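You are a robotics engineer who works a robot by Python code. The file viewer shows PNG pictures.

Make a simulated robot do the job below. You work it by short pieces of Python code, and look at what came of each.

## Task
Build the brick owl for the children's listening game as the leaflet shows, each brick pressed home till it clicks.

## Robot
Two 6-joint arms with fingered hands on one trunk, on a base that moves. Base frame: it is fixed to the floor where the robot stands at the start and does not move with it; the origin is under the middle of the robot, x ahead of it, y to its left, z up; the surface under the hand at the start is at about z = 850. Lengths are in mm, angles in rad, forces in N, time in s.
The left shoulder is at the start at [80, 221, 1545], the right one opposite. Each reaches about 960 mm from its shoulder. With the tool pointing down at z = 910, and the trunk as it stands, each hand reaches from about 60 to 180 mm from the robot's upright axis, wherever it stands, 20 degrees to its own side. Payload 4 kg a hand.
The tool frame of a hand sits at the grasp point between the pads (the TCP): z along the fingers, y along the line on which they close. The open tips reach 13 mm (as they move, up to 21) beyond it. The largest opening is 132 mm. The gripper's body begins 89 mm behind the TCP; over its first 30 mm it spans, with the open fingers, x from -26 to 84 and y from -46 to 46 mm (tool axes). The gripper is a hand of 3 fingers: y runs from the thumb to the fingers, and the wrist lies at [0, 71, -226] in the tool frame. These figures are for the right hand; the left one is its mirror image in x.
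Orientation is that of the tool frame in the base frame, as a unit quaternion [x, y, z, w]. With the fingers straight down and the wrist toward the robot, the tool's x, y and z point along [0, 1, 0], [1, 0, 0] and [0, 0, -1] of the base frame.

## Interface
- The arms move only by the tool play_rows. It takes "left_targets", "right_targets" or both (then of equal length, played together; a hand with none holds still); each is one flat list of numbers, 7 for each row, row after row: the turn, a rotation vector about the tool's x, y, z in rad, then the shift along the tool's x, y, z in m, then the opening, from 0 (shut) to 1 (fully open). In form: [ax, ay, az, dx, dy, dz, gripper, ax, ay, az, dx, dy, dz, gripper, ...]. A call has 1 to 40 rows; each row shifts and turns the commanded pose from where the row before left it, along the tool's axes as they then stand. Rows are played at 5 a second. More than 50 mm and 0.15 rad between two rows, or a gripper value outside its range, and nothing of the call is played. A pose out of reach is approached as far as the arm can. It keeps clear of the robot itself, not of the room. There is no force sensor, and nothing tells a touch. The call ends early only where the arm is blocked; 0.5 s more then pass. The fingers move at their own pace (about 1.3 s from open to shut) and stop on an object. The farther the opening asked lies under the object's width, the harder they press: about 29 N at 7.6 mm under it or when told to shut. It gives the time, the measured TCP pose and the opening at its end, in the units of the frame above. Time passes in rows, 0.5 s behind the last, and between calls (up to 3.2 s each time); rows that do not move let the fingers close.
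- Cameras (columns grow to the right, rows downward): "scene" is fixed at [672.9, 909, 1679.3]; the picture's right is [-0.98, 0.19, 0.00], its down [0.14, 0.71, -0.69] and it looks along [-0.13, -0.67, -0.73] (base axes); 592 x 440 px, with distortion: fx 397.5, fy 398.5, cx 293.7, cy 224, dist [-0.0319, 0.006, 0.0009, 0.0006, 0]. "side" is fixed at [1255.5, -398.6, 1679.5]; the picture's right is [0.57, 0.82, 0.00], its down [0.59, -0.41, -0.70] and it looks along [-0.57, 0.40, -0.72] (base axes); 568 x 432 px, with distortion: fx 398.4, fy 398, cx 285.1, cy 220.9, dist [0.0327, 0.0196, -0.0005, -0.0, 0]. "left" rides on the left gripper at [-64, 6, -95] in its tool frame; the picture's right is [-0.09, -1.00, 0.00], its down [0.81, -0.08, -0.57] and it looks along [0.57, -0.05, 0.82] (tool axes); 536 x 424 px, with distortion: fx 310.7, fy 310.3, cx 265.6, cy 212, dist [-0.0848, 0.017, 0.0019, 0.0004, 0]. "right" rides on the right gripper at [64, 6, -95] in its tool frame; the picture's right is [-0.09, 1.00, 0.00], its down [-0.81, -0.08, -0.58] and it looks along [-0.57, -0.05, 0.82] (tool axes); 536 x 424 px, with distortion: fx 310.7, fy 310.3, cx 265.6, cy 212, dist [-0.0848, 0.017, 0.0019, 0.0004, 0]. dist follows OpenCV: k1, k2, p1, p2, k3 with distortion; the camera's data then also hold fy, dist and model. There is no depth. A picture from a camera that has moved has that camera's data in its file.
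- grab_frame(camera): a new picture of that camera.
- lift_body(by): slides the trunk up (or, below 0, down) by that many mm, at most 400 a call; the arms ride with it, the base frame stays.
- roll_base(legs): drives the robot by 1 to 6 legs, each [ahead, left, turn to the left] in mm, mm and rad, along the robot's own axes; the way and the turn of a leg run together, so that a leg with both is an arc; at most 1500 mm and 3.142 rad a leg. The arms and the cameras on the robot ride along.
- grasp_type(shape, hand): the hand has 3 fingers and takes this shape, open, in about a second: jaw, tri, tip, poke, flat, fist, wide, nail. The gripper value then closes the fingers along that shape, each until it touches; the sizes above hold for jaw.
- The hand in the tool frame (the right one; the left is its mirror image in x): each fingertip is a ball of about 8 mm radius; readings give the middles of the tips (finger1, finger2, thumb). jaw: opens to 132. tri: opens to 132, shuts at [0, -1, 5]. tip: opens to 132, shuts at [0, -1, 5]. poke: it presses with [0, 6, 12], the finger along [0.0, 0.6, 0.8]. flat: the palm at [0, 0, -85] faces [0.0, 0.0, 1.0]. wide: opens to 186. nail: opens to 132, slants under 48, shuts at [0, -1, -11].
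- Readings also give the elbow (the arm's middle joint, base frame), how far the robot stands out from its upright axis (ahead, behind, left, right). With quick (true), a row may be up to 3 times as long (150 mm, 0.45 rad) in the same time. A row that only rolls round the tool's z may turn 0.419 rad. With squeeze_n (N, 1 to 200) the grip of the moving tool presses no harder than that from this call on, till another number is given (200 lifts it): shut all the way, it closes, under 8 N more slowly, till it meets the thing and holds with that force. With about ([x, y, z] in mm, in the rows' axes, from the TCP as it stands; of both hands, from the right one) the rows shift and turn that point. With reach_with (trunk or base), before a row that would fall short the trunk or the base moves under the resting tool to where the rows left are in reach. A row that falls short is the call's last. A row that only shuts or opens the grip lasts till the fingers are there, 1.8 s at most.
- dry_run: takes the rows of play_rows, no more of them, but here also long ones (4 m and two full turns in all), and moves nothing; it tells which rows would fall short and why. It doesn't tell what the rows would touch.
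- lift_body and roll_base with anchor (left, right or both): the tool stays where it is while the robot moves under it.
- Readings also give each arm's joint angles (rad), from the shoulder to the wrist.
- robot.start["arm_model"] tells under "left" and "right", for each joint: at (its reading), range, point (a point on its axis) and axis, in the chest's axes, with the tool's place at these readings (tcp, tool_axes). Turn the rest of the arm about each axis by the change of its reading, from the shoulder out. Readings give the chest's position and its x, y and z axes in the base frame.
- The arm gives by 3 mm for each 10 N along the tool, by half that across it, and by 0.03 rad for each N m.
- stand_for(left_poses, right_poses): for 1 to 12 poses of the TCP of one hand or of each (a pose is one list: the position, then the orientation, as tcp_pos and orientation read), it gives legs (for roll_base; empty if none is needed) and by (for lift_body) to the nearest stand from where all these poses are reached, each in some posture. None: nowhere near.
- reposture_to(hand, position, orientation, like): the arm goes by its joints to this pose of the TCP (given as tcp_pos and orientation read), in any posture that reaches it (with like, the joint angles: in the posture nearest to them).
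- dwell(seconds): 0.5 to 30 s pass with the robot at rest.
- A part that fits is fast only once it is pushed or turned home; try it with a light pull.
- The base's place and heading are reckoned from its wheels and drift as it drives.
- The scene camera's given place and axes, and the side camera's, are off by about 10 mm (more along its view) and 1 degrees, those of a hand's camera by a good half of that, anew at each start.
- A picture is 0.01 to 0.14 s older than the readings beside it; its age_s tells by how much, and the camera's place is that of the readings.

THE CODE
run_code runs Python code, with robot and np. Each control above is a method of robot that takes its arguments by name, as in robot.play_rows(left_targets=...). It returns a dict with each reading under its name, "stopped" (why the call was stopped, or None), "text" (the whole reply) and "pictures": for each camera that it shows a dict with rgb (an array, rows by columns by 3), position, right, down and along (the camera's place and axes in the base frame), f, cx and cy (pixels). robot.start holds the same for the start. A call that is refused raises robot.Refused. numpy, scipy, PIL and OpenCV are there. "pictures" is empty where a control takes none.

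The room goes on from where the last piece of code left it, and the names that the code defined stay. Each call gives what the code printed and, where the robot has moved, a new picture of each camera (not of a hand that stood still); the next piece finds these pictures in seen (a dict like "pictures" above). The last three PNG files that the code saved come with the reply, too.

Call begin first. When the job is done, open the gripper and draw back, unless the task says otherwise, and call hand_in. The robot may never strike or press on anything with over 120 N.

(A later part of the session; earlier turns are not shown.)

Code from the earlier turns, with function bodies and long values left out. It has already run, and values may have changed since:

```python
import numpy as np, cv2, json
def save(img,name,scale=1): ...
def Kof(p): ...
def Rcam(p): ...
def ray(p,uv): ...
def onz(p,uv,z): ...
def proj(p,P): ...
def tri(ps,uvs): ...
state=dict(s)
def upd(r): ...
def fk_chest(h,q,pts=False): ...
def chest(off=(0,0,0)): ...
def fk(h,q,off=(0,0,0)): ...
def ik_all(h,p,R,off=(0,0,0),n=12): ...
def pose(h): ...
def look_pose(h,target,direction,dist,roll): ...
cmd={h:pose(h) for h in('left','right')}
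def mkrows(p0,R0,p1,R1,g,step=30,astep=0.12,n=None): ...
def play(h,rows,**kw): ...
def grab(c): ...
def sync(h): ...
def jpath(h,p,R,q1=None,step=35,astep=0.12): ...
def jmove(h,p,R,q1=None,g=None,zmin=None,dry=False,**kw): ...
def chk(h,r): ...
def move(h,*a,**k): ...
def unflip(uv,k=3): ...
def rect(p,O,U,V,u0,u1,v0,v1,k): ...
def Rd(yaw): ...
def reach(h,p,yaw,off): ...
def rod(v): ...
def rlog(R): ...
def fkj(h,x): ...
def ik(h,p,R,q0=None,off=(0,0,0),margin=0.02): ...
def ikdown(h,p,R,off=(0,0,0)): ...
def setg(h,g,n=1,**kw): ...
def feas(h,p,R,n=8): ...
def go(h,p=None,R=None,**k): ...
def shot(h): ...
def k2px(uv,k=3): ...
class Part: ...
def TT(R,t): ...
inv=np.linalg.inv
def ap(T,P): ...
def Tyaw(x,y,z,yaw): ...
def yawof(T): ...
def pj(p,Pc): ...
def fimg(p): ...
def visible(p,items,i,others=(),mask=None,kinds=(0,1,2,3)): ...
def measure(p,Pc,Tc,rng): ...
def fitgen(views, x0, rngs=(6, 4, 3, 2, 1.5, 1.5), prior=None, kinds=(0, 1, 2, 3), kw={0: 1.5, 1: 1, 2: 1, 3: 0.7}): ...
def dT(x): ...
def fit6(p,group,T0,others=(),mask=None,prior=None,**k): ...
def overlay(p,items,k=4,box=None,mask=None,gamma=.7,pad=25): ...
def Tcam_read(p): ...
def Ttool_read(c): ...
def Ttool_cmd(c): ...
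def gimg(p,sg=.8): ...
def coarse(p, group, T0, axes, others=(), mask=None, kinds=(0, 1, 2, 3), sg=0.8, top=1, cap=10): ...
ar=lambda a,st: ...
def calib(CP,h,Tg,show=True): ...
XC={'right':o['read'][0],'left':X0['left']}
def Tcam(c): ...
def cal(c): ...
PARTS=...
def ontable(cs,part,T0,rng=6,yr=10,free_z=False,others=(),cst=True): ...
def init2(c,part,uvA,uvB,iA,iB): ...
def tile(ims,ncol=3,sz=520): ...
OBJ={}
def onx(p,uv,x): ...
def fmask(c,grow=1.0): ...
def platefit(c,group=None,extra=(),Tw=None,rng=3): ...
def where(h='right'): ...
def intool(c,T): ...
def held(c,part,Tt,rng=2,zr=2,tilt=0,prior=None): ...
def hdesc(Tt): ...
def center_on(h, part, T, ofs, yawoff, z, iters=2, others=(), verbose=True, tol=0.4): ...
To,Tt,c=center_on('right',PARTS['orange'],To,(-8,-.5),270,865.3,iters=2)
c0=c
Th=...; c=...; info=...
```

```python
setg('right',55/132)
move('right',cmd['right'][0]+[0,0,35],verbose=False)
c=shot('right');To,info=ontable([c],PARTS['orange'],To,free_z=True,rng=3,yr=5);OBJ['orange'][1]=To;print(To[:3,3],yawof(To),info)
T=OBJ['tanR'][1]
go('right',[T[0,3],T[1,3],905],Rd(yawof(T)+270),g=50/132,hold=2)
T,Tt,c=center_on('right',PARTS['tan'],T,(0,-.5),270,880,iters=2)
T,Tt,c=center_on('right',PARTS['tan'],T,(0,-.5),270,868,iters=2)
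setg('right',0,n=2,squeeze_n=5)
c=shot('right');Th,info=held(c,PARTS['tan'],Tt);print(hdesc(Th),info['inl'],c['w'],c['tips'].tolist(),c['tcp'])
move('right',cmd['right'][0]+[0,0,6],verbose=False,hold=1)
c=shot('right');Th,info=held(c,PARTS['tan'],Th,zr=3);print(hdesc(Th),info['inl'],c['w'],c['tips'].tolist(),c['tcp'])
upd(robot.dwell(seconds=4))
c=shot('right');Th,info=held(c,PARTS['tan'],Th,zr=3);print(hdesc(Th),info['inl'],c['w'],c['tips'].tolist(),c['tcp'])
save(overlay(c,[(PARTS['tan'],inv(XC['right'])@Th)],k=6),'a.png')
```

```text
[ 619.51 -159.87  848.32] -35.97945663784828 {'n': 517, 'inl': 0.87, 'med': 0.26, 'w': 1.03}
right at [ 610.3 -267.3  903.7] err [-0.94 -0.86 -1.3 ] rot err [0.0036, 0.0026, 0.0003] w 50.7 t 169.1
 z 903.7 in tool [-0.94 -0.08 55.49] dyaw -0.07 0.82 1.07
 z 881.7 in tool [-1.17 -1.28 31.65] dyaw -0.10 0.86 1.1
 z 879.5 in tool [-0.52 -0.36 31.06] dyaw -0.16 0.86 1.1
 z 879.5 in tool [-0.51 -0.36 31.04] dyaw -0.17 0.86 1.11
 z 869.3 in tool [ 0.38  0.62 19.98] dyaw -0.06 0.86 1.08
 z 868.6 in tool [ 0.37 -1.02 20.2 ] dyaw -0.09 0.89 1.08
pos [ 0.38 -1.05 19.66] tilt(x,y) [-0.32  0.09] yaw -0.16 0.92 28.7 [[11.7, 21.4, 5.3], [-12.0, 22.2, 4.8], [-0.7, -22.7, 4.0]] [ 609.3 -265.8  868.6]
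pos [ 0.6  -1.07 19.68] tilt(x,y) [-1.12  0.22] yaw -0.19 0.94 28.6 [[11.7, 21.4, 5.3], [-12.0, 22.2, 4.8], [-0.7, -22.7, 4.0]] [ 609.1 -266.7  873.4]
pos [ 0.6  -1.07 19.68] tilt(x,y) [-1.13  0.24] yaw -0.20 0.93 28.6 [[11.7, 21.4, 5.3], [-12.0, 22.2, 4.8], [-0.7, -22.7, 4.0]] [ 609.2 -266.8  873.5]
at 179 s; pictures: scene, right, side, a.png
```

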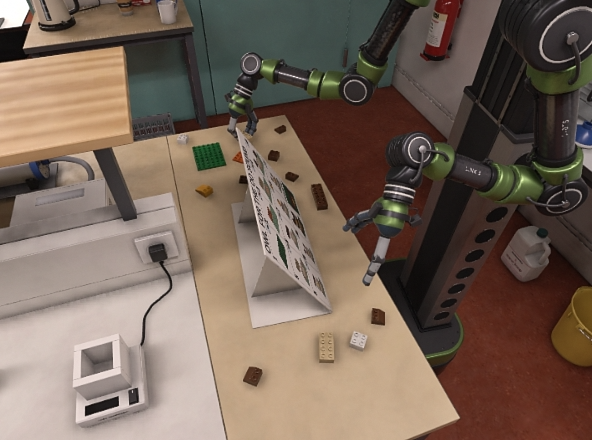

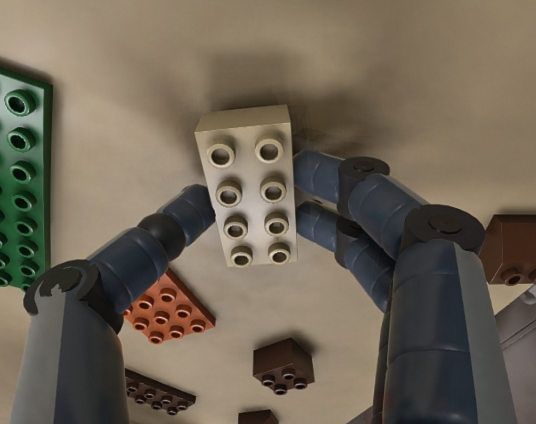

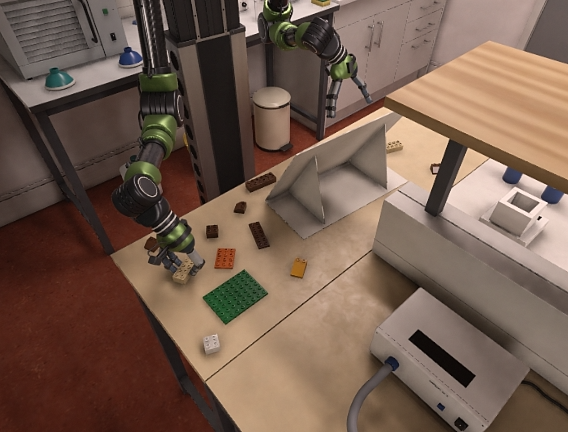

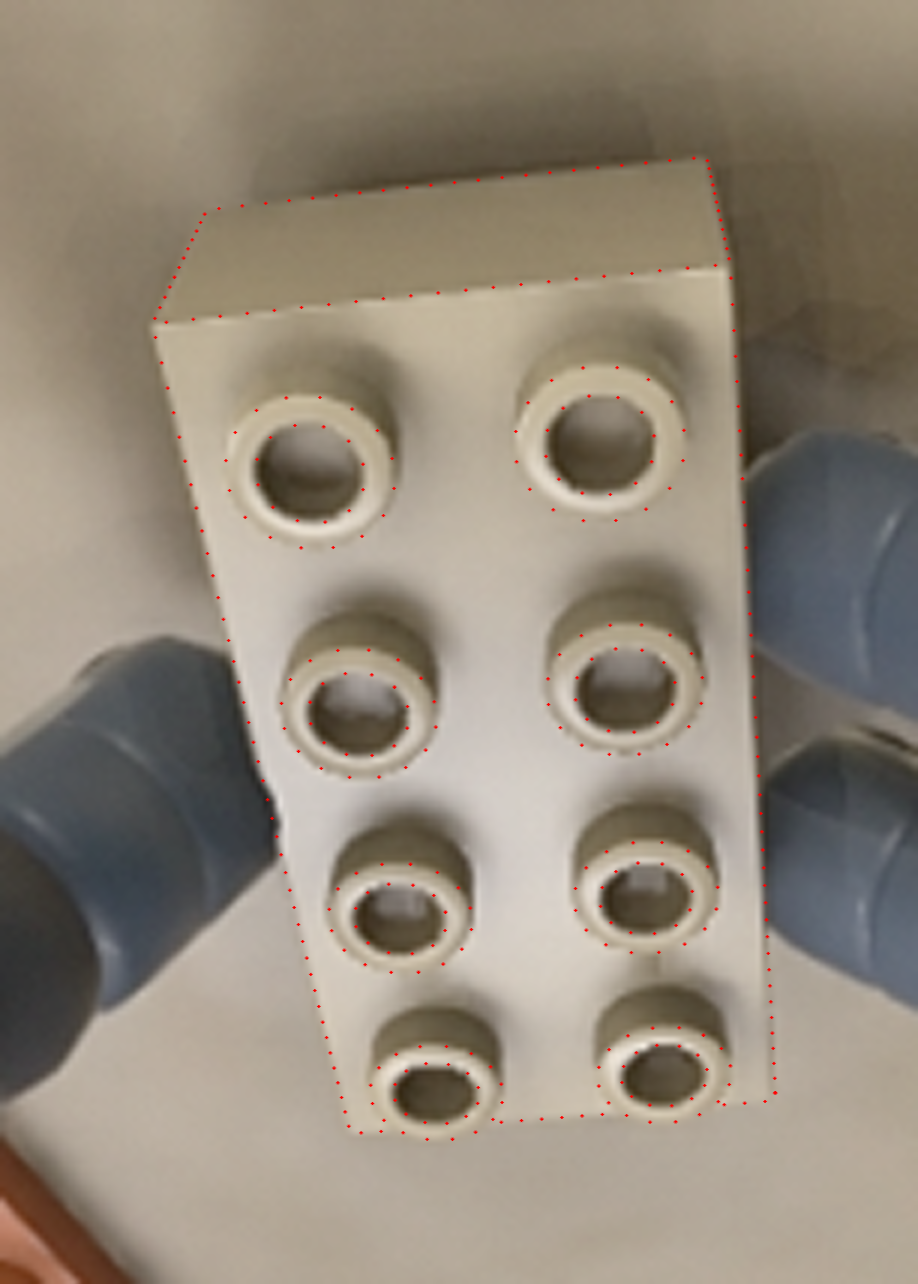

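```python
def rep(part,tag=''):
    global Th,c
    c=shot('right');Th,info=held(c,part,Th,zr=3);print(tag,hdesc(Th),info['inl'],'w',c['w'],'cmd z %.1f'%cmd['right'][0][2],c['tcp'],c['tips'][:,1:].tolist())
move('right',cmd['right'][0]-[0,0,6],verbose=False,hold=1);rep(PARTS['tan'],'down')
for f in(1,2,3,10,20):
    setg('right',38/132);setg('right',0,n=4,squeeze_n=f);rep(PARTS['tan'],'F%d'%f)
z0=Th[2,3]
for i in range(7):
    move('right',cmd['right'][0]-[0,0,2],verbose=False,hold=1);rep(PARTS['tan'],'push')
    if Th[2,3]<z0-2.5:break
p=cmd['right'][0].copy();p[2]=c['tcp'][2];move('right',p,verbose=False)
setg('right',50/132);move('right',p+[0,0,40])
```

```text
down pos [ 0.3  -1.1  19.57] tilt(x,y) [0.07 0.02] yaw -0.14 0.91 w 28.6 cmd z 868.0 [ 609.1 -267.2  868.6] [[21.4, 5.3], [22.2, 4.8], [-22.7, 4.0]]
F1 pos [ 0.08 -0.46 18.72] tilt(x,y) [ 0.88 -0.44] yaw -0.48 0.91 w 30.3 cmd z 868.0 [ 608.9 -267.2  868.2] [[22.9, 5.7], [23.4, 4.7], [-23.3, 4.1]]
F2 pos [ 0.4  -0.53 18.9 ] tilt(x,y) [-0.29  0.34] yaw -0.97 0.92 w 29.8 cmd z 868.0 [ 608.9 -267.2  868.3] [[23.0, 5.3], [22.7, 4.3], [-22.9, 4.2]]
F3 pos [ 0.32 -0.34 18.92] tilt(x,y) [-0.05 -0.07] yaw -0.93 0.93 w 28.3 cmd z 868.0 [ 608.9 -267.2  868.2] [[22.3, 5.3], [22.8, 5.4], [-22.3, 4.4]]
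F10 pos [ 0.19 -0.7  18.52] tilt(x,y) [0.51 0.67] yaw -0.97 0.93 w 26.5 cmd z 868.0 [ 608.9 -267.2  868.1] [[20.6, 6.2], [21.9, 5.3], [-22.0, 4.4]]
F20 pos [ 0.22 -0.25 17.92] tilt(x,y) [0.45 1.66] yaw 0.18 0.94 w 28.3 cmd z 868.0 [ 608.9 -267.2  868.2] [[21.7, 4.9], [22.0, 5.4], [-21.0, 2.6]]
push pos [ 0.28 -0.08 17.9 ] tilt(x,y) [0.04 1.06] yaw 0.18 0.94 w 27.8 cmd z 866.0 [ 609.1 -267.5  867.3] [[21.7, 4.9], [22.0, 5.4], [-21.0, 2.6]]
push pos [ 0.25  0.02 17.69] tilt(x,y) [0.18 0.56] yaw 0.30 0.94 w 27.8 cmd z 864.0 [ 609.4 -267.5  866.9] [[21.7, 4.9], [22.0, 5.4], [-21.0, 2.6]]
push pos [ 0.15  0.11 17.65] tilt(x,y) [0.23 0.01] yaw 0.29 0.93 w 27.9 cmd z 862.0 [ 609.3 -266.6  865.9] [[21.7, 4.9], [22.0, 5.4], [-21.0, 2.6]]
push pos [ 0.19  0.17 17.22] tilt(x,y) [ 0.31 -0.21] yaw 0.29 0.93 w 28.0 cmd z 860.0 [ 609.4 -266.5  865.5] [[21.7, 4.9], [22.0, 5.4], [-21.0, 2.6]]
push pos [ 0.15  0.23 17.02] tilt(x,y) [ 0.38 -0.15] yaw 0.23 0.93 w 28.0 cmd z 858.0 [ 609.  -266.9  866.2] [[21.7, 4.9], [22.0, 5.4], [-21.0, 2.6]]
push pos [ 0.18  0.29 16.83] tilt(x,y) [ 0.44 -0.27] yaw 0.22 0.93 w 28.3 cmd z 856.0 [ 609.  -266.9  866. ] [[21.7, 4.9], [22.0, 5.4], [-21.0, 2.6]]
push pos [ 0.15  0.32 16.38] tilt(x,y) [ 0.41 -0.23] yaw 0.24 0.93 w 29.1 cmd z 854.0 [ 609.6 -267.2  864.2] [[22.3, 4.2], [22.0, 5.4], [-21.0, 2.6]]
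right at [ 609.3 -265.3  905.9] err [ 0.08 -0.2   1.7 ] rot err [-0.0017, 0.0054, -0.0001] w 50.6 t 199.4
at 199 s; pictures: scene, right, side
```

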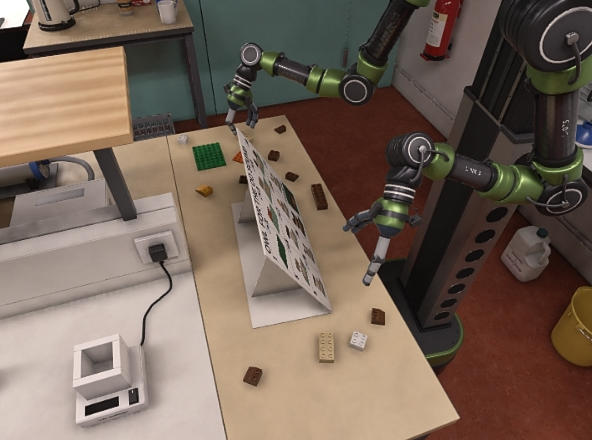

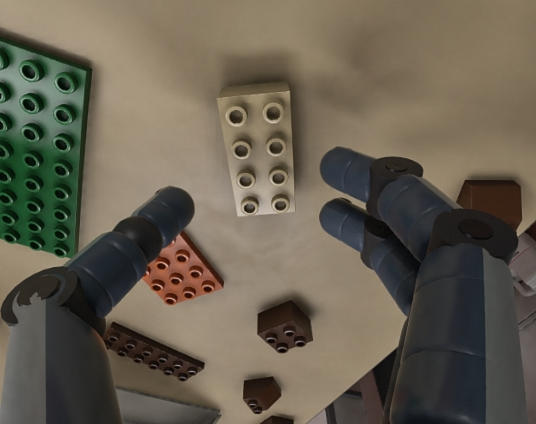

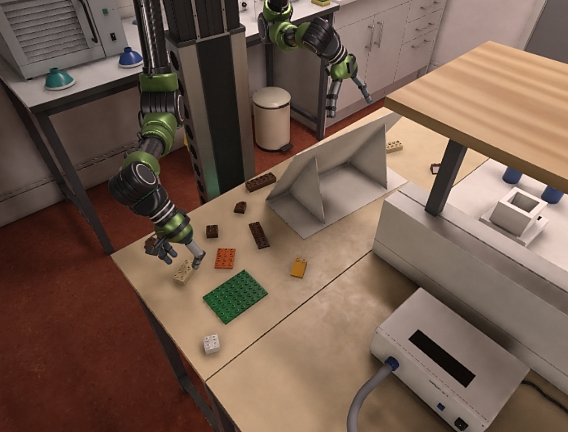

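```python
T,Tt,c=center_on('right',PARTS['tan'],T,(0,0),270,905,iters=0);OBJ['tanR'][1]=T
go('right',[690,-315,905],Rd(190),g=1,hold=2)
def tabz(c):
    T,info=platefit(c);return (XC['right']@T),info
res_=[]
for w in(132,110,90,70,50):
    go('right',[690,-315,880],g=w/132,hold=4,verbose=False)
    go('right',[690,-315,859],step=4,hold=2,verbose=False)
    c=shot('right');Tp,info=tabz(c);n=Tp[:3,2];d=-(Tp[:3,3]@n)
    print(w,c['w'],c['tcp'][2],c['tips'][:,2],'tip above table',c['tips']@n+d,'tcp above',d,info['inl'])
go('right',[690,-315,900],verbose=False)
```

```text
z 905.9 in tool [ 0.68  1.16 57.98] dyaw -0.22 0.84 1.08
right at [ 688.7 -316.9  906.5] err [-1.3 -1.9  1.5] rot err [0.0008, 0.0072, 0.0053] w 132.3 t 200.6
132 129.8 860.4 [5.6 4.1 2.8] tip above table [ 7.29  8.67 10.09] tcp above 12.85917105292231 0.87
110 109.2 862.8 [4.8 5.3 3.6] tip above table [ 9.41  8.77 10.14] tcp above 13.935576371179717 0.87
90 89.7 863.1 [5.1 5.2 4.1] tip above table [ 9.92  9.69 10.56] tcp above 14.805049093270487 0.87
70 69.9 863.7 [5.3 5.1 3.7] tip above table [10.78 10.8  11.88] tcp above 15.785519993837964 0.85
50 50.8 864.4 [5.6 4.6 4.1] tip above table [10.53 11.34 11.84] tcp above 15.989758315134875 0.87
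at 217 s; pictures: scene, right, side
```

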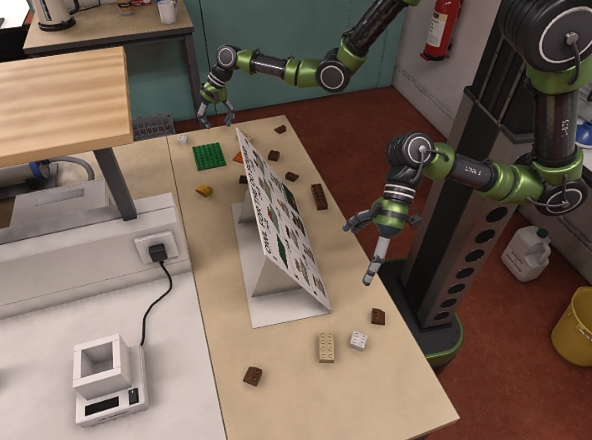

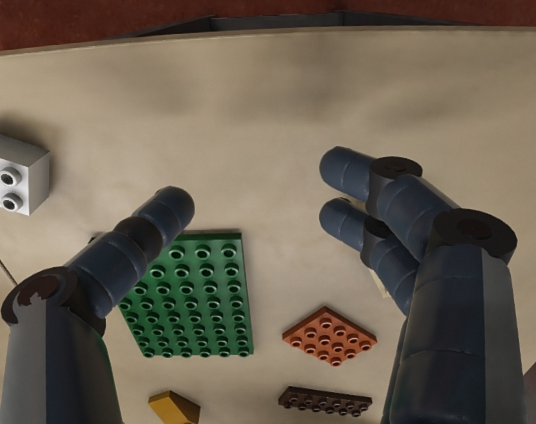

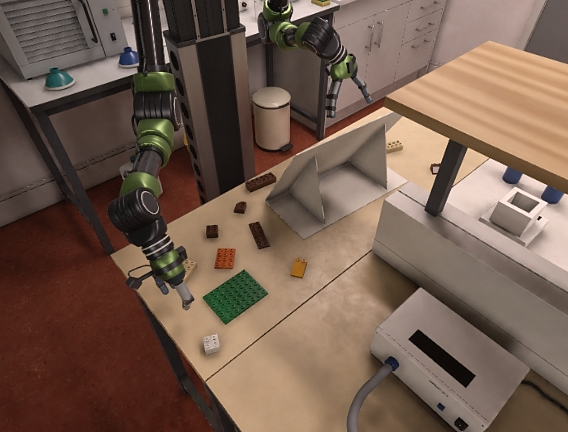

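```python
go('right',[600,-300,960],verbose=False)
ims=[]
for shape in['wide','flat','poke','fist']:
    setg('right',1,squeeze_n=200)
    r=upd(robot.grasp_type(shape=shape,hand='right'))
    for g in([.35,.26,.17] if shape=='wide' else [1,.7,.4] ):
        r=setg('right',g);c=shot('right')
        print(shape,g,c['w'],c['tips'].tolist());ims.append(c['rgb'][80:])
setg('right',1);r=upd(robot.grasp_type(shape='jaw',hand='right'))
save(np.vstack([np.hstack(ims[i:i+3]) for i in range(0,12,3)]),'a.png')
```

```text
wide 0.35 64.1 [[11.9, 39.5, 5.1], [-11.7, 40.1, 5.3], [-0.4, -41.8, 4.4]]
wide 0.26 48.6 [[11.6, 31.5, 5.1], [-11.6, 31.9, 5.6], [0.1, -33.0, 3.5]]
wide 0.17 31.1 [[11.6, 22.6, 4.5], [-12.8, 23.0, 5.1], [0.5, -23.8, 4.4]]
flat 1 0.0 [[12.4, 24.1, 15.3], [-12.2, 24.1, 16.2], [0.2, 21.3, 2.1]]
flat 0.7 0.0 [[12.4, 22.8, 15.7], [-12.2, 24.1, 16.2], [0.1, 23.2, -0.1]]
flat 0.4 0.0 [[12.4, 22.8, 15.7], [-12.2, 24.1, 16.2], [0.1, 23.2, -0.1]]
poke 1 0.0 [[11.9, 12.4, -22.2], [-12.0, 14.4, -21.1], [0.0, 26.7, -12.8]]
poke 0.7 0.0 [[11.9, 12.4, -22.2], [-12.0, 13.8, -21.5], [-0.3, 25.9, -13.6]]
poke 0.4 0.0 [[11.9, 12.4, -22.2], [-12.0, 13.8, -21.5], [-0.3, 25.9, -13.6]]
fist 1 0.0 [[12.0, -33.8, -75.7], [-12.2, -35.7, -74.3], [-0.9, 2.2, 6.4]]
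fist 0.7 0.0 [[12.3, -34.1, -77.1], [-12.2, -35.7, -74.3], [-0.9, 2.2, 6.4]]
fist 0.4 0.0 [[12.3, -34.1, -77.1], [-12.2, -35.7, -74.3], [-0.9, 2.2, 6.4]]
at 280 s; pictures: scene, right, side, a.png
```

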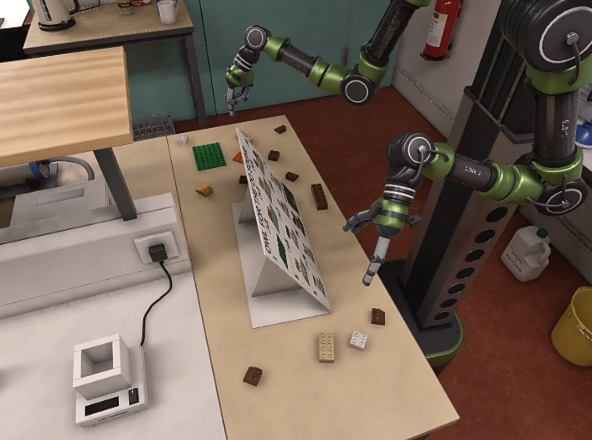

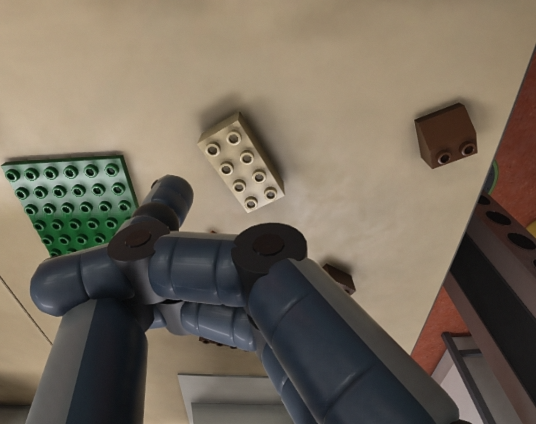

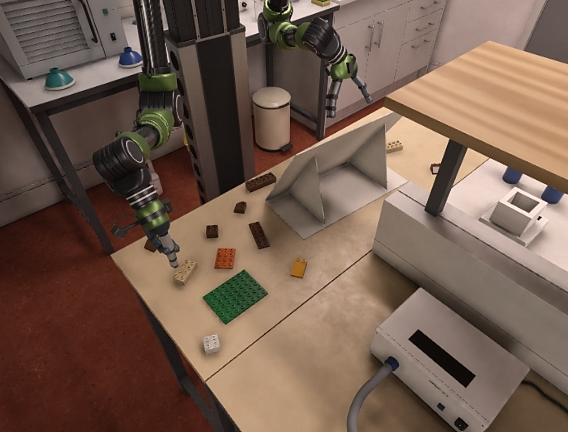

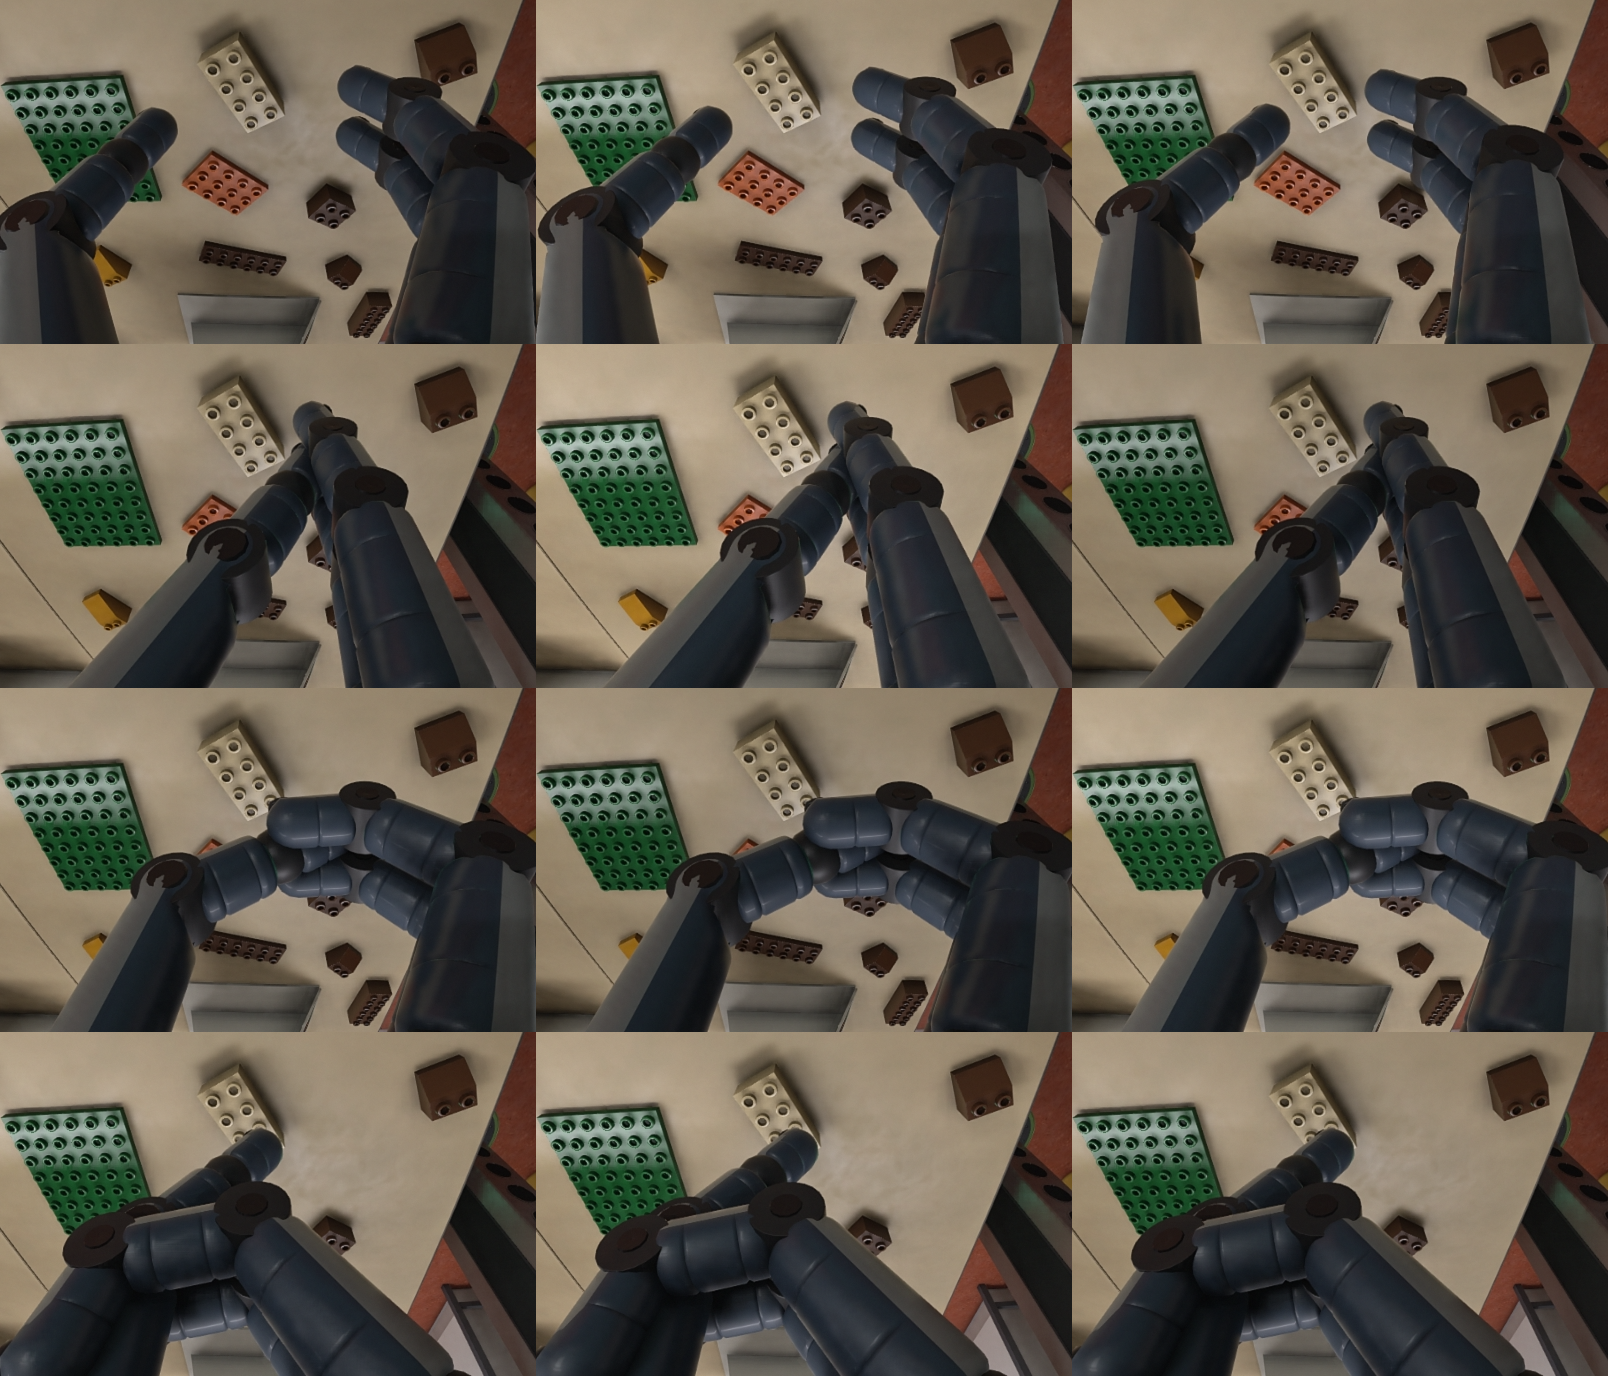

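```python
print(r['text'])
r=upd(robot.dwell(seconds=2));print(state['right_shape'],state['right_gripper_width'],state['right_fingertips'])
```

```text
time_s: 280.1
left_tcp_pos: [419.8, 418.3, 1011.1]
left_orientation: [0.976, -0.037, 0.214, -0.01]
left_gripper_width: 131.9
left_shape: jaw
left_fingertips: [[-12.3, 73.1, 5.3], [12.5, 73.9, 5.0], [0.4, -74.8, 4.2]]
left_joint angles: [-0.192, -0.562, 0.0, 2.499, -0.778, -1.592, -1.456]
left_elbow: [-8.0, 412.2, 1127.7]
right_tcp_pos: [600.2, -299.4, 957.9]
right_orientation: [0.768, -0.64, -0.001, 0.002]
right_gripper_width: 57.8
right_shape: jaw
right_fingertips: [[11.5, -46.6, -41.5], [-12.0, -47.5, -35.2], [0.2, -36.0, 13.4]]
right_joint angles: [0.586, 0.204, 0.0, 1.712, 0.466, -1.393, 2.416]
right_elbow: [250.1, -125.7, 1105.3]
trunk travel left (down, up): [-717.0, 123.0]
robot x, y, heading: [76.6, 158.9, 0.002]
stands out: [582.0, 290.0, 347.0, 547.0]
chest position: [80.5, 156.2, 1464.5]
chest axes: [[1.0, 0.0009, -0.0012], [-0.0009, 1.0, 0.0005], [0.0012, -0.0005, 1.0]]
jaw 0.0 [[12.2, -42.6, -27.3], [-12.5, -43.2, -26.4], [-0.4, -27.4, 13.2]]
at 284 s; pictures: scene, right, side
```

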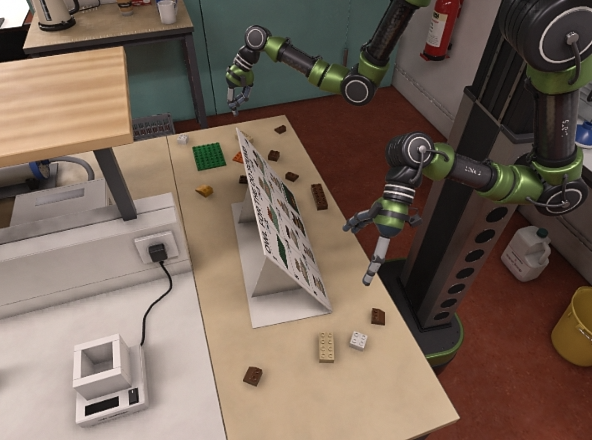

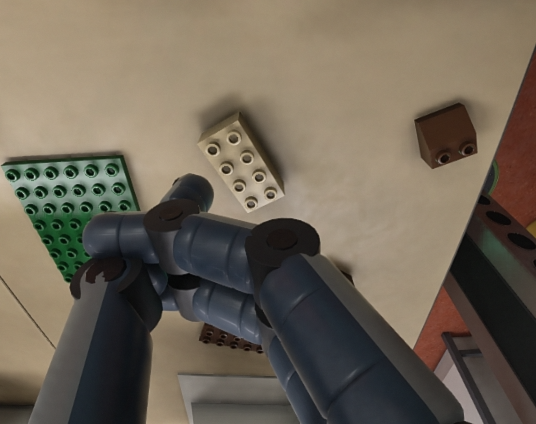

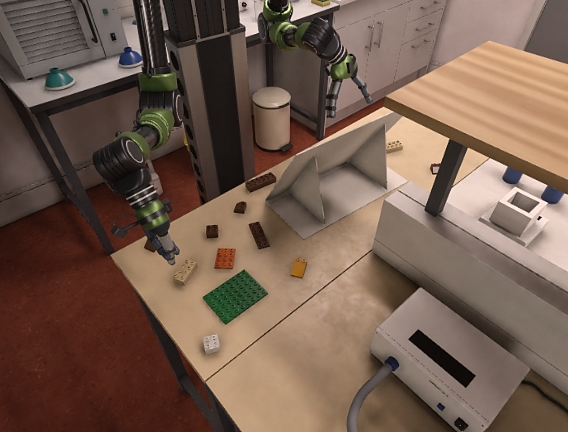

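```python
for i in range(5):
    r=upd(robot.dwell(seconds=2));print(state['right_shape'],state['right_gripper_width'],state['right_fingertips'])
    if state['right_fingertips'][0][1]>60:break
```

```text
jaw 0.0 [[11.9, -41.8, -26.0], [-12.9, -42.4, -24.7], [-0.7, -25.7, 12.3]]
jaw 0.0 [[11.9, -41.8, -26.0], [-12.9, -42.4, -24.7], [-0.7, -25.7, 12.3]]
jaw 0.0 [[11.9, -41.8, -26.0], [-12.9, -42.4, -24.7], [-0.7, -25.7, 12.3]]
jaw 0.0 [[12.3, -41.1, -25.7], [-12.3, -41.6, -25.2], [0.4, -24.9, 12.9]]
jaw 0.0 [[12.3, -41.1, -25.7], [-11.6, -40.8, -23.8], [0.4, -24.9, 12.9]]
at 296 s; pictures: scene, side
```

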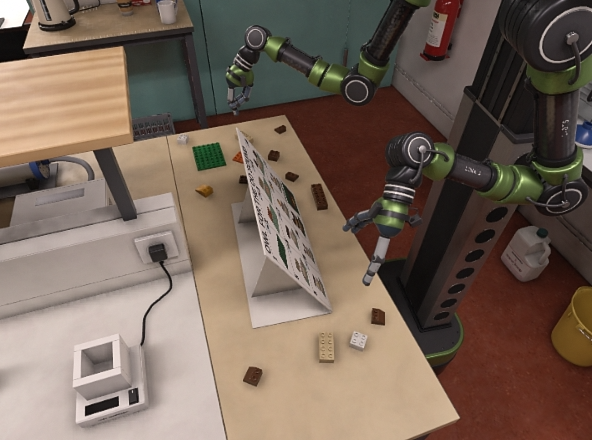

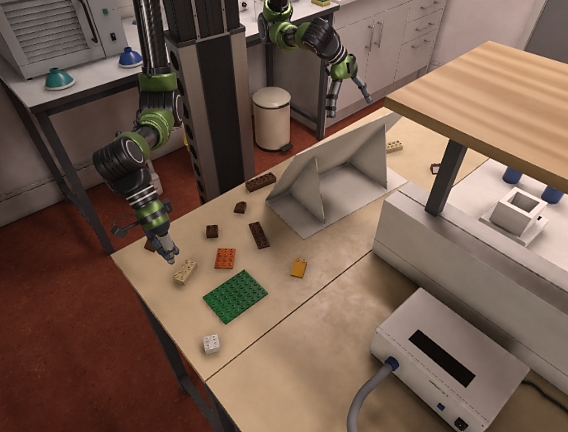

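```python
for shape in['poke','flat','wide']:
    r=upd(robot.grasp_type(shape=shape,hand='right'));print(shape,state['right_gripper_width'],state['right_fingertips'])
    r=upd(robot.dwell(seconds=2));print(shape,state['right_gripper_width'],state['right_fingertips'])
```

```text
poke 0.0 [[11.9, 6.3, -23.4], [-11.4, 6.9, -22.8], [-0.2, 28.8, -12.0]]
poke 0.0 [[11.6, 6.1, -25.0], [-12.6, 6.3, -23.4], [-0.2, 27.4, -13.8]]
flat 126.1 [[12.0, 5.7, 11.7], [-12.3, 9.7, 13.8], [-0.1, 20.1, 2.9]]
flat 126.1 [[11.5, 7.3, 12.9], [-11.9, 11.8, 13.8], [0.2, 21.0, 2.1]]
wide 183.0 [[11.8, 96.9, -8.2], [-11.3, 96.6, -8.5], [0.1, -95.4, -9.8]]
wide 184.5 [[12.1, 102.0, -12.1], [-12.6, 101.3, -12.6], [0.2, -101.0, -12.8]]
at 308 s; pictures: scene, right, side
```

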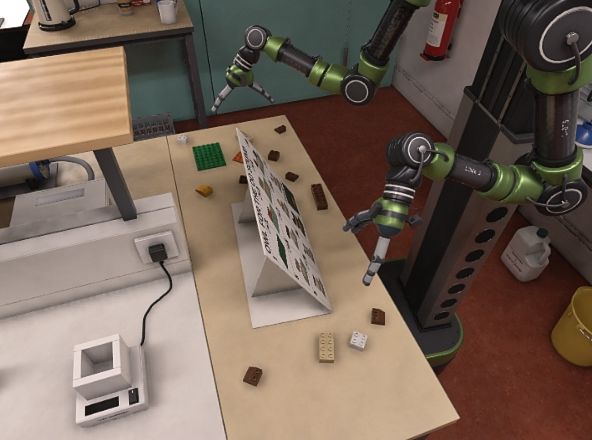

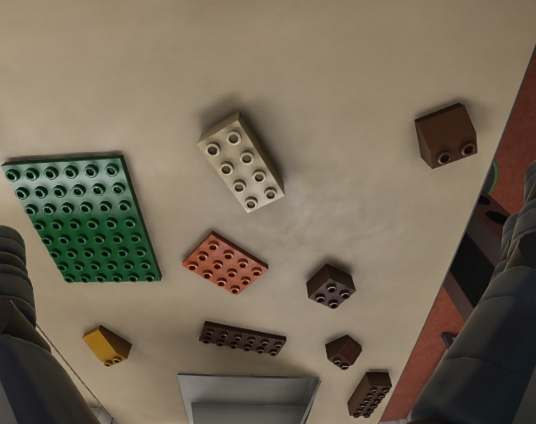

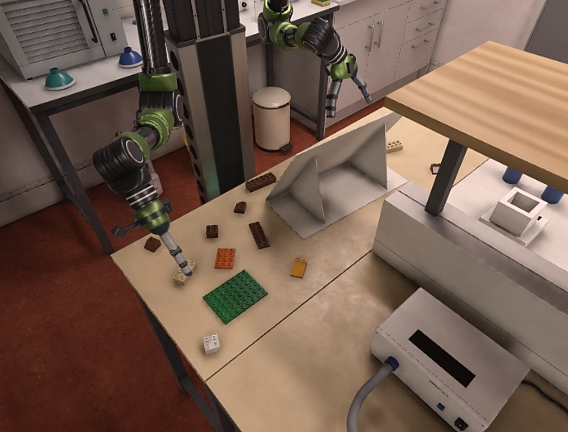

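```python
upd(robot.grasp_type(shape='jaw',hand='right'));setg('right',58/132);print(state['right_fingertips'])
To=OBJ['orange'][1];OR=PARTS['orange']
Rg=Rd(yawof(To)+270)@rod([np.radians(-1.3),0,0])
go('right',To[:3,3]*[1,1,0]+[0,0,900]+8*Rg[:,0],Rg,hold=2,verbose=False)
To,Tt,c=center_on('right',OR,To,(-8,-.9),270,872,iters=2)
To,Tt,c=center_on('right',OR,To,(-8,-.9),270,865.5,iters=3)
Th=Tt
def tipsin(c,Th): return ap(inv(Th),c['tips'])
def rep(part,tag='',tilt=0):
    global Th,c
    c=shot('right');Th,info=held(c,part,Th,zr=3,tilt=tilt);print(tag,hdesc(Th),info['inl'],'w',c['w'],'cmd z %.1f'%cmd['right'][0][2],c['tcp'][2],np.round(tipsin(c,Th),1).tolist())
setg('right',0,n=5,squeeze_n=2);rep(OR,'shut')
for i in range(10):
    move('right',cmd['right'][0]+[0,0,.6],verbose=False);rep(OR,'up')
    if c['w']<33:break
save(c['rgb'][100:300,90:440],'a.png',4)
```

```text
[[11.0, 35.7, 6.1], [-12.4, 36.7, 5.4], [-0.4, -36.6, 4.0]]
 z 899.7 in tool [-5.47 -1.83 51.57] dyaw 0.19 0.83 1.03
 z 871.7 in tool [-8.76  0.44 23.89] dyaw -0.37 0.82 1.05
 z 873.0 in tool [-8.2  -0.93 24.06] dyaw 0.26 0.84 1.05
 z 873.0 in tool [-8.19 -0.93 24.06] dyaw 0.26 0.84 1.04
 z 865.4 in tool [-8.12 -1.04 16.62] dyaw -0.28 0.83 1.04
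shut pos [-8.1  -0.52 17.22] tilt(x,y) [0.17 1.37] yaw 0.53 0.91 w 42.3 cmd z 865.5 865.9 [[20.5, -28.8, 12.8], [-2.7, -28.4, 12.8], [8.2, 28.6, 13.2]]
up pos [-8.04 -0.6  17.15] tilt(x,y) [0.15 1.34] yaw 0.53 0.88 w 42.6 cmd z 866.1 866.5 [[20.1, -27.3, 12.4], [-2.7, -28.5, 12.7], [7.6, 28.0, 13.0]]
up pos [-8.36 -0.32 18.38] tilt(x,y) [0.24 1.47] yaw 0.65 0.91 w 41.4 cmd z 866.7 867.5 [[20.4, -26.9, 13.8], [-2.4, -28.2, 14.0], [8.2, 28.1, 13.2]]
up pos [-8.4  -0.23 18.56] tilt(x,y) [0.2  1.43] yaw 0.75 0.9 w 40.9 cmd z 867.3 867.7 [[20.5, -26.8, 13.9], [-2.3, -28.1, 14.2], [8.2, 28.2, 13.4]]
up pos [-8.5  -0.05 20.08] tilt(x,y) [0.21 1.3 ] yaw 1.41 0.91 w 39.8 cmd z 867.9 869.7 [[21.0, -25.3, 15.1], [-2.8, -26.7, 16.1], [8.2, 27.5, 17.5]]
up pos [-8.65 -0.35 20.45] tilt(x,y) [0.25 1.27] yaw 1.49 0.88 w 36.1 cmd z 868.5 870.0 [[22.0, -25.4, 15.9], [-2.8, -26.5, 15.6], [7.9, 25.7, 15.5]]
up pos [-8.47 -0.2  20.78] tilt(x,y) [0.24 1.21] yaw 1.62 0.9 w 36.4 cmd z 869.1 869.8 [[21.8, -25.3, 16.2], [-2.2, -25.7, 15.3], [7.7, 25.9, 15.9]]
up pos [-8.5  -0.09 21.11] tilt(x,y) [0.22 1.27] yaw 1.88 0.88 w 35.6 cmd z 869.7 870.2 [[22.0, -25.0, 16.6], [-2.5, -24.3, 15.9], [7.6, 26.0, 16.2]]
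up pos [-8.47  0.02 21.15] tilt(x,y) [0.21 1.18] yaw 1.82 0.83 w 35.6 cmd z 870.3 870.3 [[21.9, -25.0, 16.6], [-2.5, -24.3, 15.9], [7.6, 26.1, 16.3]]
up pos [-8.92  0.23 22.6 ] tilt(x,y) [0.25 1.06] yaw 1.88 0.9 w 33.8 cmd z 870.9 871.9 [[21.5, -23.6, 18.3], [-2.1, -23.6, 17.3], [8.1, 25.7, 17.7]]
up pos [-8.88  0.17 23.47] tilt(x,y) [0.16 1.15] yaw 1.87 0.88 w 29.3 cmd z 871.5 872.0 [[22.2, -21.6, 19.7], [-3.5, -21.2, 19.0], [8.6, 23.6, 18.6]]
at 323 s; pictures: scene, right, side, a.png
```

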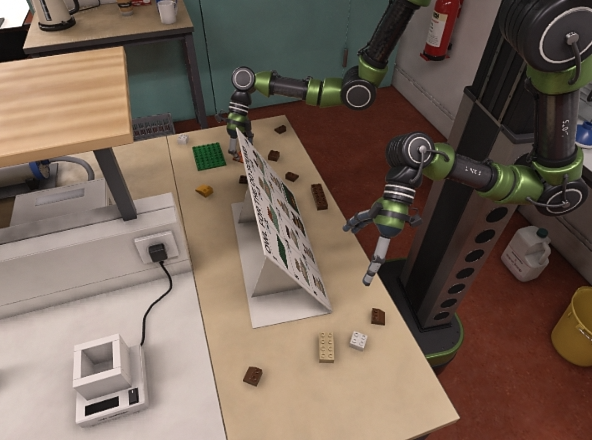

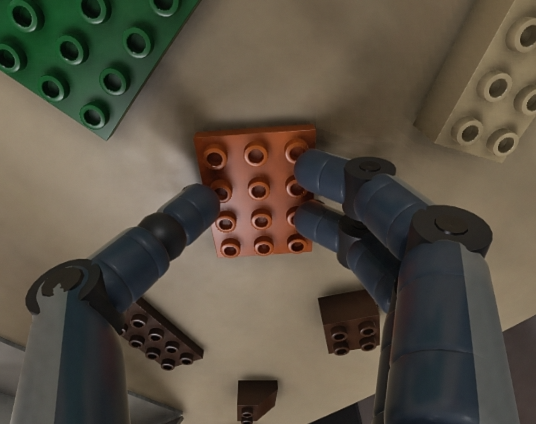

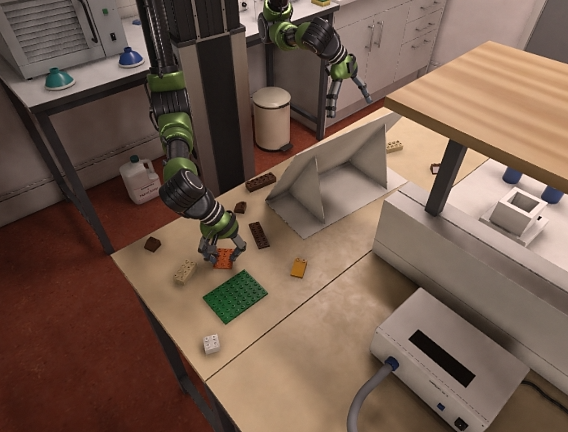

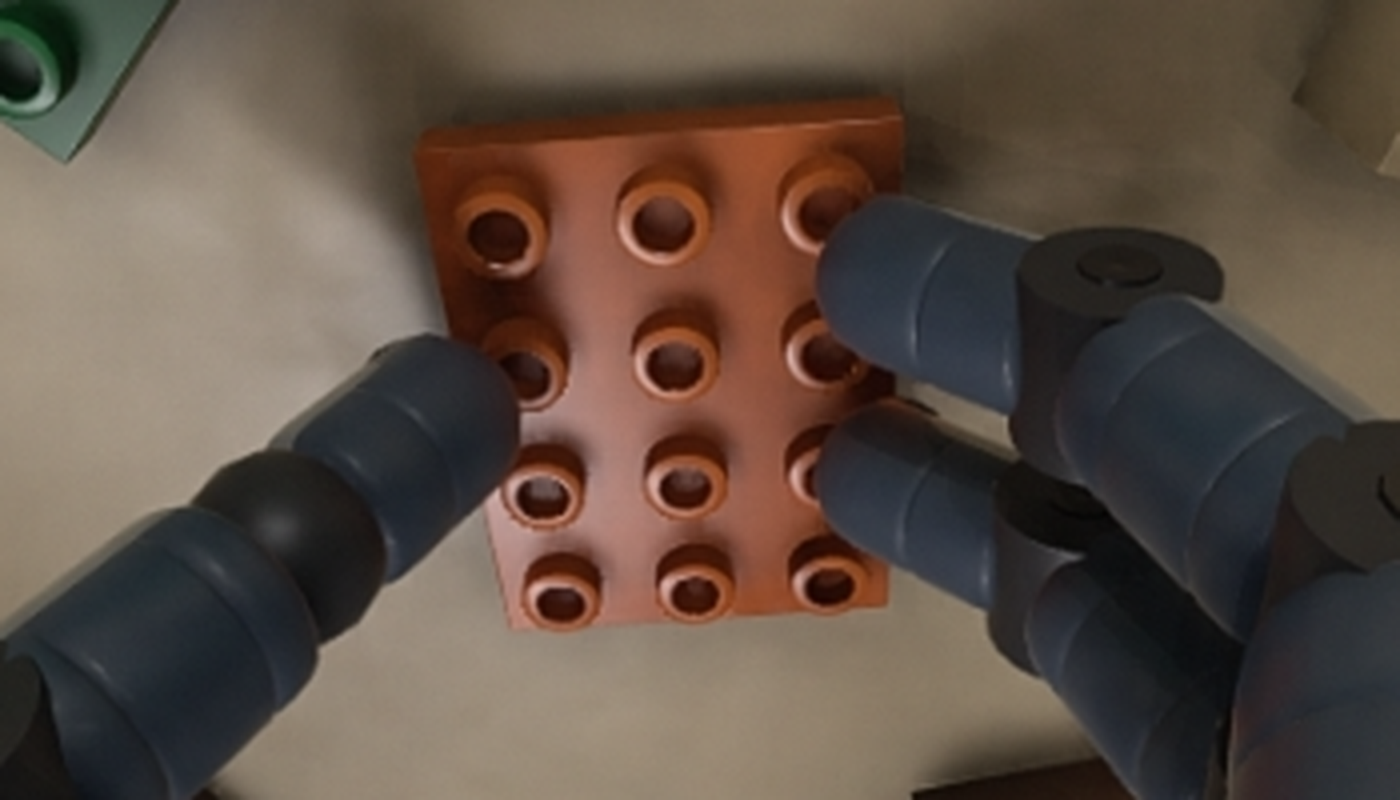

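```python
setg('right',55/132)
move('right',cmd['right'][0]+[0,0,35],verbose=False)
c=shot('right');To,info=ontable([c],OR,To,free_z=True,rng=3,yr=5);OBJ['orange'][1]=To;print(To[:3,3],yawof(To),info)
T=OBJ['tanR'][1];TAN=PARTS['tan'];TILT=rod([np.radians(-1.2),0,0])
go('right',[T[0,3],T[1,3],905],Rd(yawof(T)+270)@TILT,g=46/132,hold=2,verbose=False)
for dz in(1,2,3,4):
    zt=848.6+19.2+dz+4.6
    T,Tt,c=center_on('right',TAN,T,(0,-1),270,zt,iters=2,verbose=False);Th=Tt
    setg('right',0,n=3,squeeze_n=3);rep(TAN,'dz%d shut'%dz);z0=Th[2,3]
    move('right',cmd['right'][0]+[0,0,3],verbose=False,hold=2);rep(TAN,'   up')
    slip=Th[2,3]-z0
    move('right',cmd['right'][0]-[0,0,3 if slip<1.5 else 0],verbose=False);setg('right',44/132)
    if slip>1.5:break
move('right',cmd['right'][0]+[0,0,30],verbose=False)
```

```text
[ 620.01 -161.47  848.29] -37.424413814601444 {'n': 515, 'inl': 0.84, 'med': 0.27, 'w': 1.01}
dz1 shut pos [ 0.35 -0.57 24.87] tilt(x,y) [0.12 0.94] yaw 0.44 0.91 w 27.4 cmd z 873.4 875.4 [[12.0, -22.8, 20.6], [-12.7, -23.2, 19.6], [-0.5, 22.5, 18.9]]
   up pos [ 0.46 -0.55 24.89] tilt(x,y) [-0.25  0.87] yaw 0.43 0.91 w 27.4 cmd z 876.4 875.0 [[12.0, -22.9, 20.5], [-12.7, -23.3, 19.7], [-0.4, 22.5, 19.0]]
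dz2 shut pos [-0.03 -0.69 24.64] tilt(x,y) [1.16 1.43] yaw 0.78 0.92 w 27.7 cmd z 874.4 873.3 [[12.0, -22.8, 20.4], [-12.2, -22.7, 19.9], [-1.0, 22.7, 20.8]]
   up pos [-0.02 -0.69 24.6 ] tilt(x,y) [1.21 1.44] yaw 0.75 0.92 w 27.7 cmd z 877.4 876.1 [[12.0, -22.8, 20.3], [-12.2, -22.7, 19.8], [-1.0, 22.7, 20.7]]
dz3 shut pos [-0.44 -0.71 27.34] tilt(x,y) [0.38 0.89] yaw 0.42 0.93 w 26.8 cmd z 875.4 875.7 [[12.1, -22.6, 22.1], [-11.4, -22.7, 22.7], [1.1, 21.1, 23.5]]
   up pos [-0.7  -0.8  27.38] tilt(x,y) [1.25 1.44] yaw 0.20 0.88 w 26.9 cmd z 878.4 877.2 [[11.9, -22.5, 22.5], [-11.6, -22.6, 22.8], [1.1, 21.2, 23.4]]
dz4 shut pos [ 0.26 -1.34 27.72] tilt(x,y) [0.26 1.  ] yaw -0.35 0.89 w 26.2 cmd z 876.4 875.5 [[11.0, -22.7, 22.2], [-12.9, -22.8, 21.8], [-0.5, 22.4, 23.6]]
   up pos [ 0.27 -1.32 27.85] tilt(x,y) [0.36 0.92] yaw -0.33 0.88 w 26.2 cmd z 879.4 879.5 [[11.0, -22.7, 22.3], [-12.9, -22.8, 21.8], [-0.6, 22.4, 23.8]]
at 348 s; pictures: scene, right, side
```

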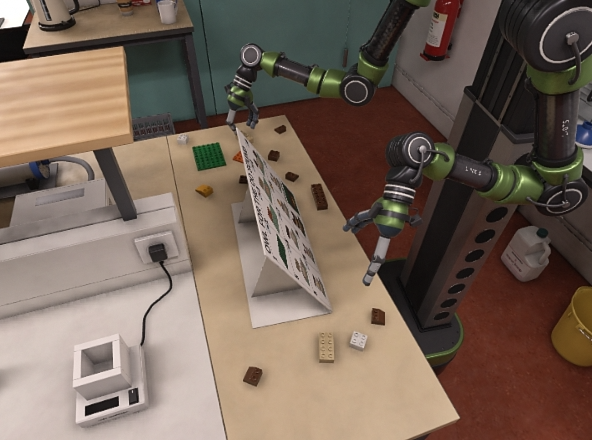

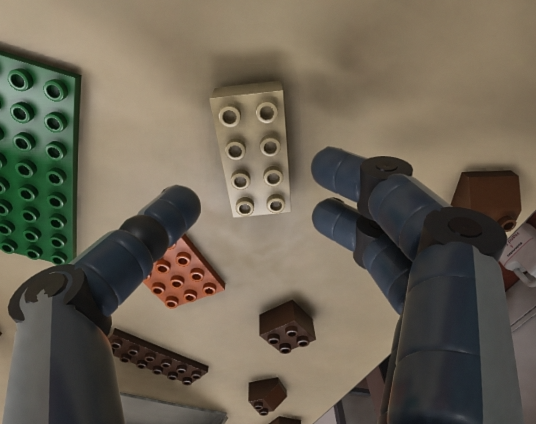

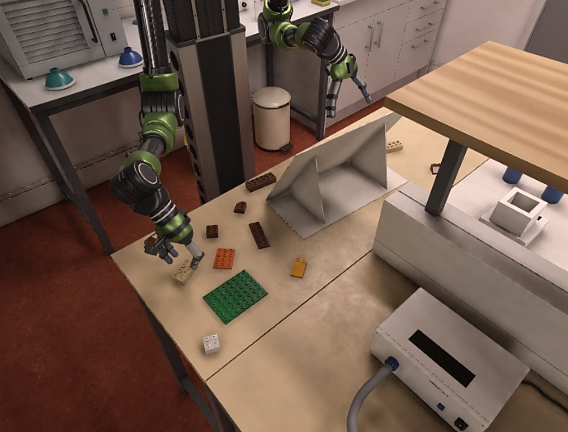

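```python
T,Tt,c=center_on('right',TAN,T,(0,0),270,905,iters=0,verbose=False);OBJ['tanR'][1]=T
To=OBJ['orange'][1]
Rg=Rd(yawof(To)+270)@TILT
go('right',cmd['right'][0]*[1,1,0]+[0,0,905],g=56/132,verbose=False)
go('right',To[:3,3]*[1,1,0]+[0,0,900],Rg,hold=2,verbose=False)
To,Tt,c=center_on('right',OR,To,(0,-.9),270,868,iters=2)
move('right',cmd['right'][0]*[1,1,0]+[0,0,861.5],step=3,hold=2);Th=Tt@Tyaw(0,0,4,0);rep(OR,'down')
setg('right',0,n=6,squeeze_n=2);rep(OR,'shut')
z0=Th[2,3]
for i in range(4):
    move('right',cmd['right'][0]+[0,0,1.5],verbose=False,hold=1);rep(OR,'up')
    if Th[2,3]>z0+2:break
save(c['rgb'][100:300,90:440],'a.png',4)
```

```text
z 899.8 in tool [-0.65  0.13 51.27] dyaw -0.36 0.8 1.03
 z 867.0 in tool [ 0.92 -1.14 18.88] dyaw -0.45 0.85 1.04
 z 867.2 in tool [ 0.96 -1.25 19.09] dyaw 0.27 0.87 1.04
right at [ 619.6 -164.   864.7] err [-0.14 -1.73  3.2 ] rot err [0.0071, -0.0033, 0.0074] w 55.4 t 353.1
down pos [-0.49 -0.63 16.04] tilt(x,y) [0.28 0.42] yaw -0.21 0.91 w 55.4 cmd z 861.5 864.7 [[12.8, -36.8, 10.0], [-11.5, -36.5, 10.6], [0.5, 36.8, 11.6]]
shut pos [ 2.1  -2.82 12.37] tilt(x,y) [-0.1   0.27] yaw 0.68 0.75 w 42.8 cmd z 861.5 865.4 [[10.7, -30.1, 6.8], [-13.8, -28.6, 7.7], [-2.2, 31.3, 7.9]]
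up pos [-0.88 -3.93 16.  ] tilt(x,y) [0.17 0.54] yaw 0.72 0.91 w 42.8 cmd z 863.0 865.5 [[13.6, -31.1, 10.6], [-10.9, -29.6, 11.4], [0.8, 30.3, 11.4]]
at 355 s; pictures: scene, right, side, a.png
```

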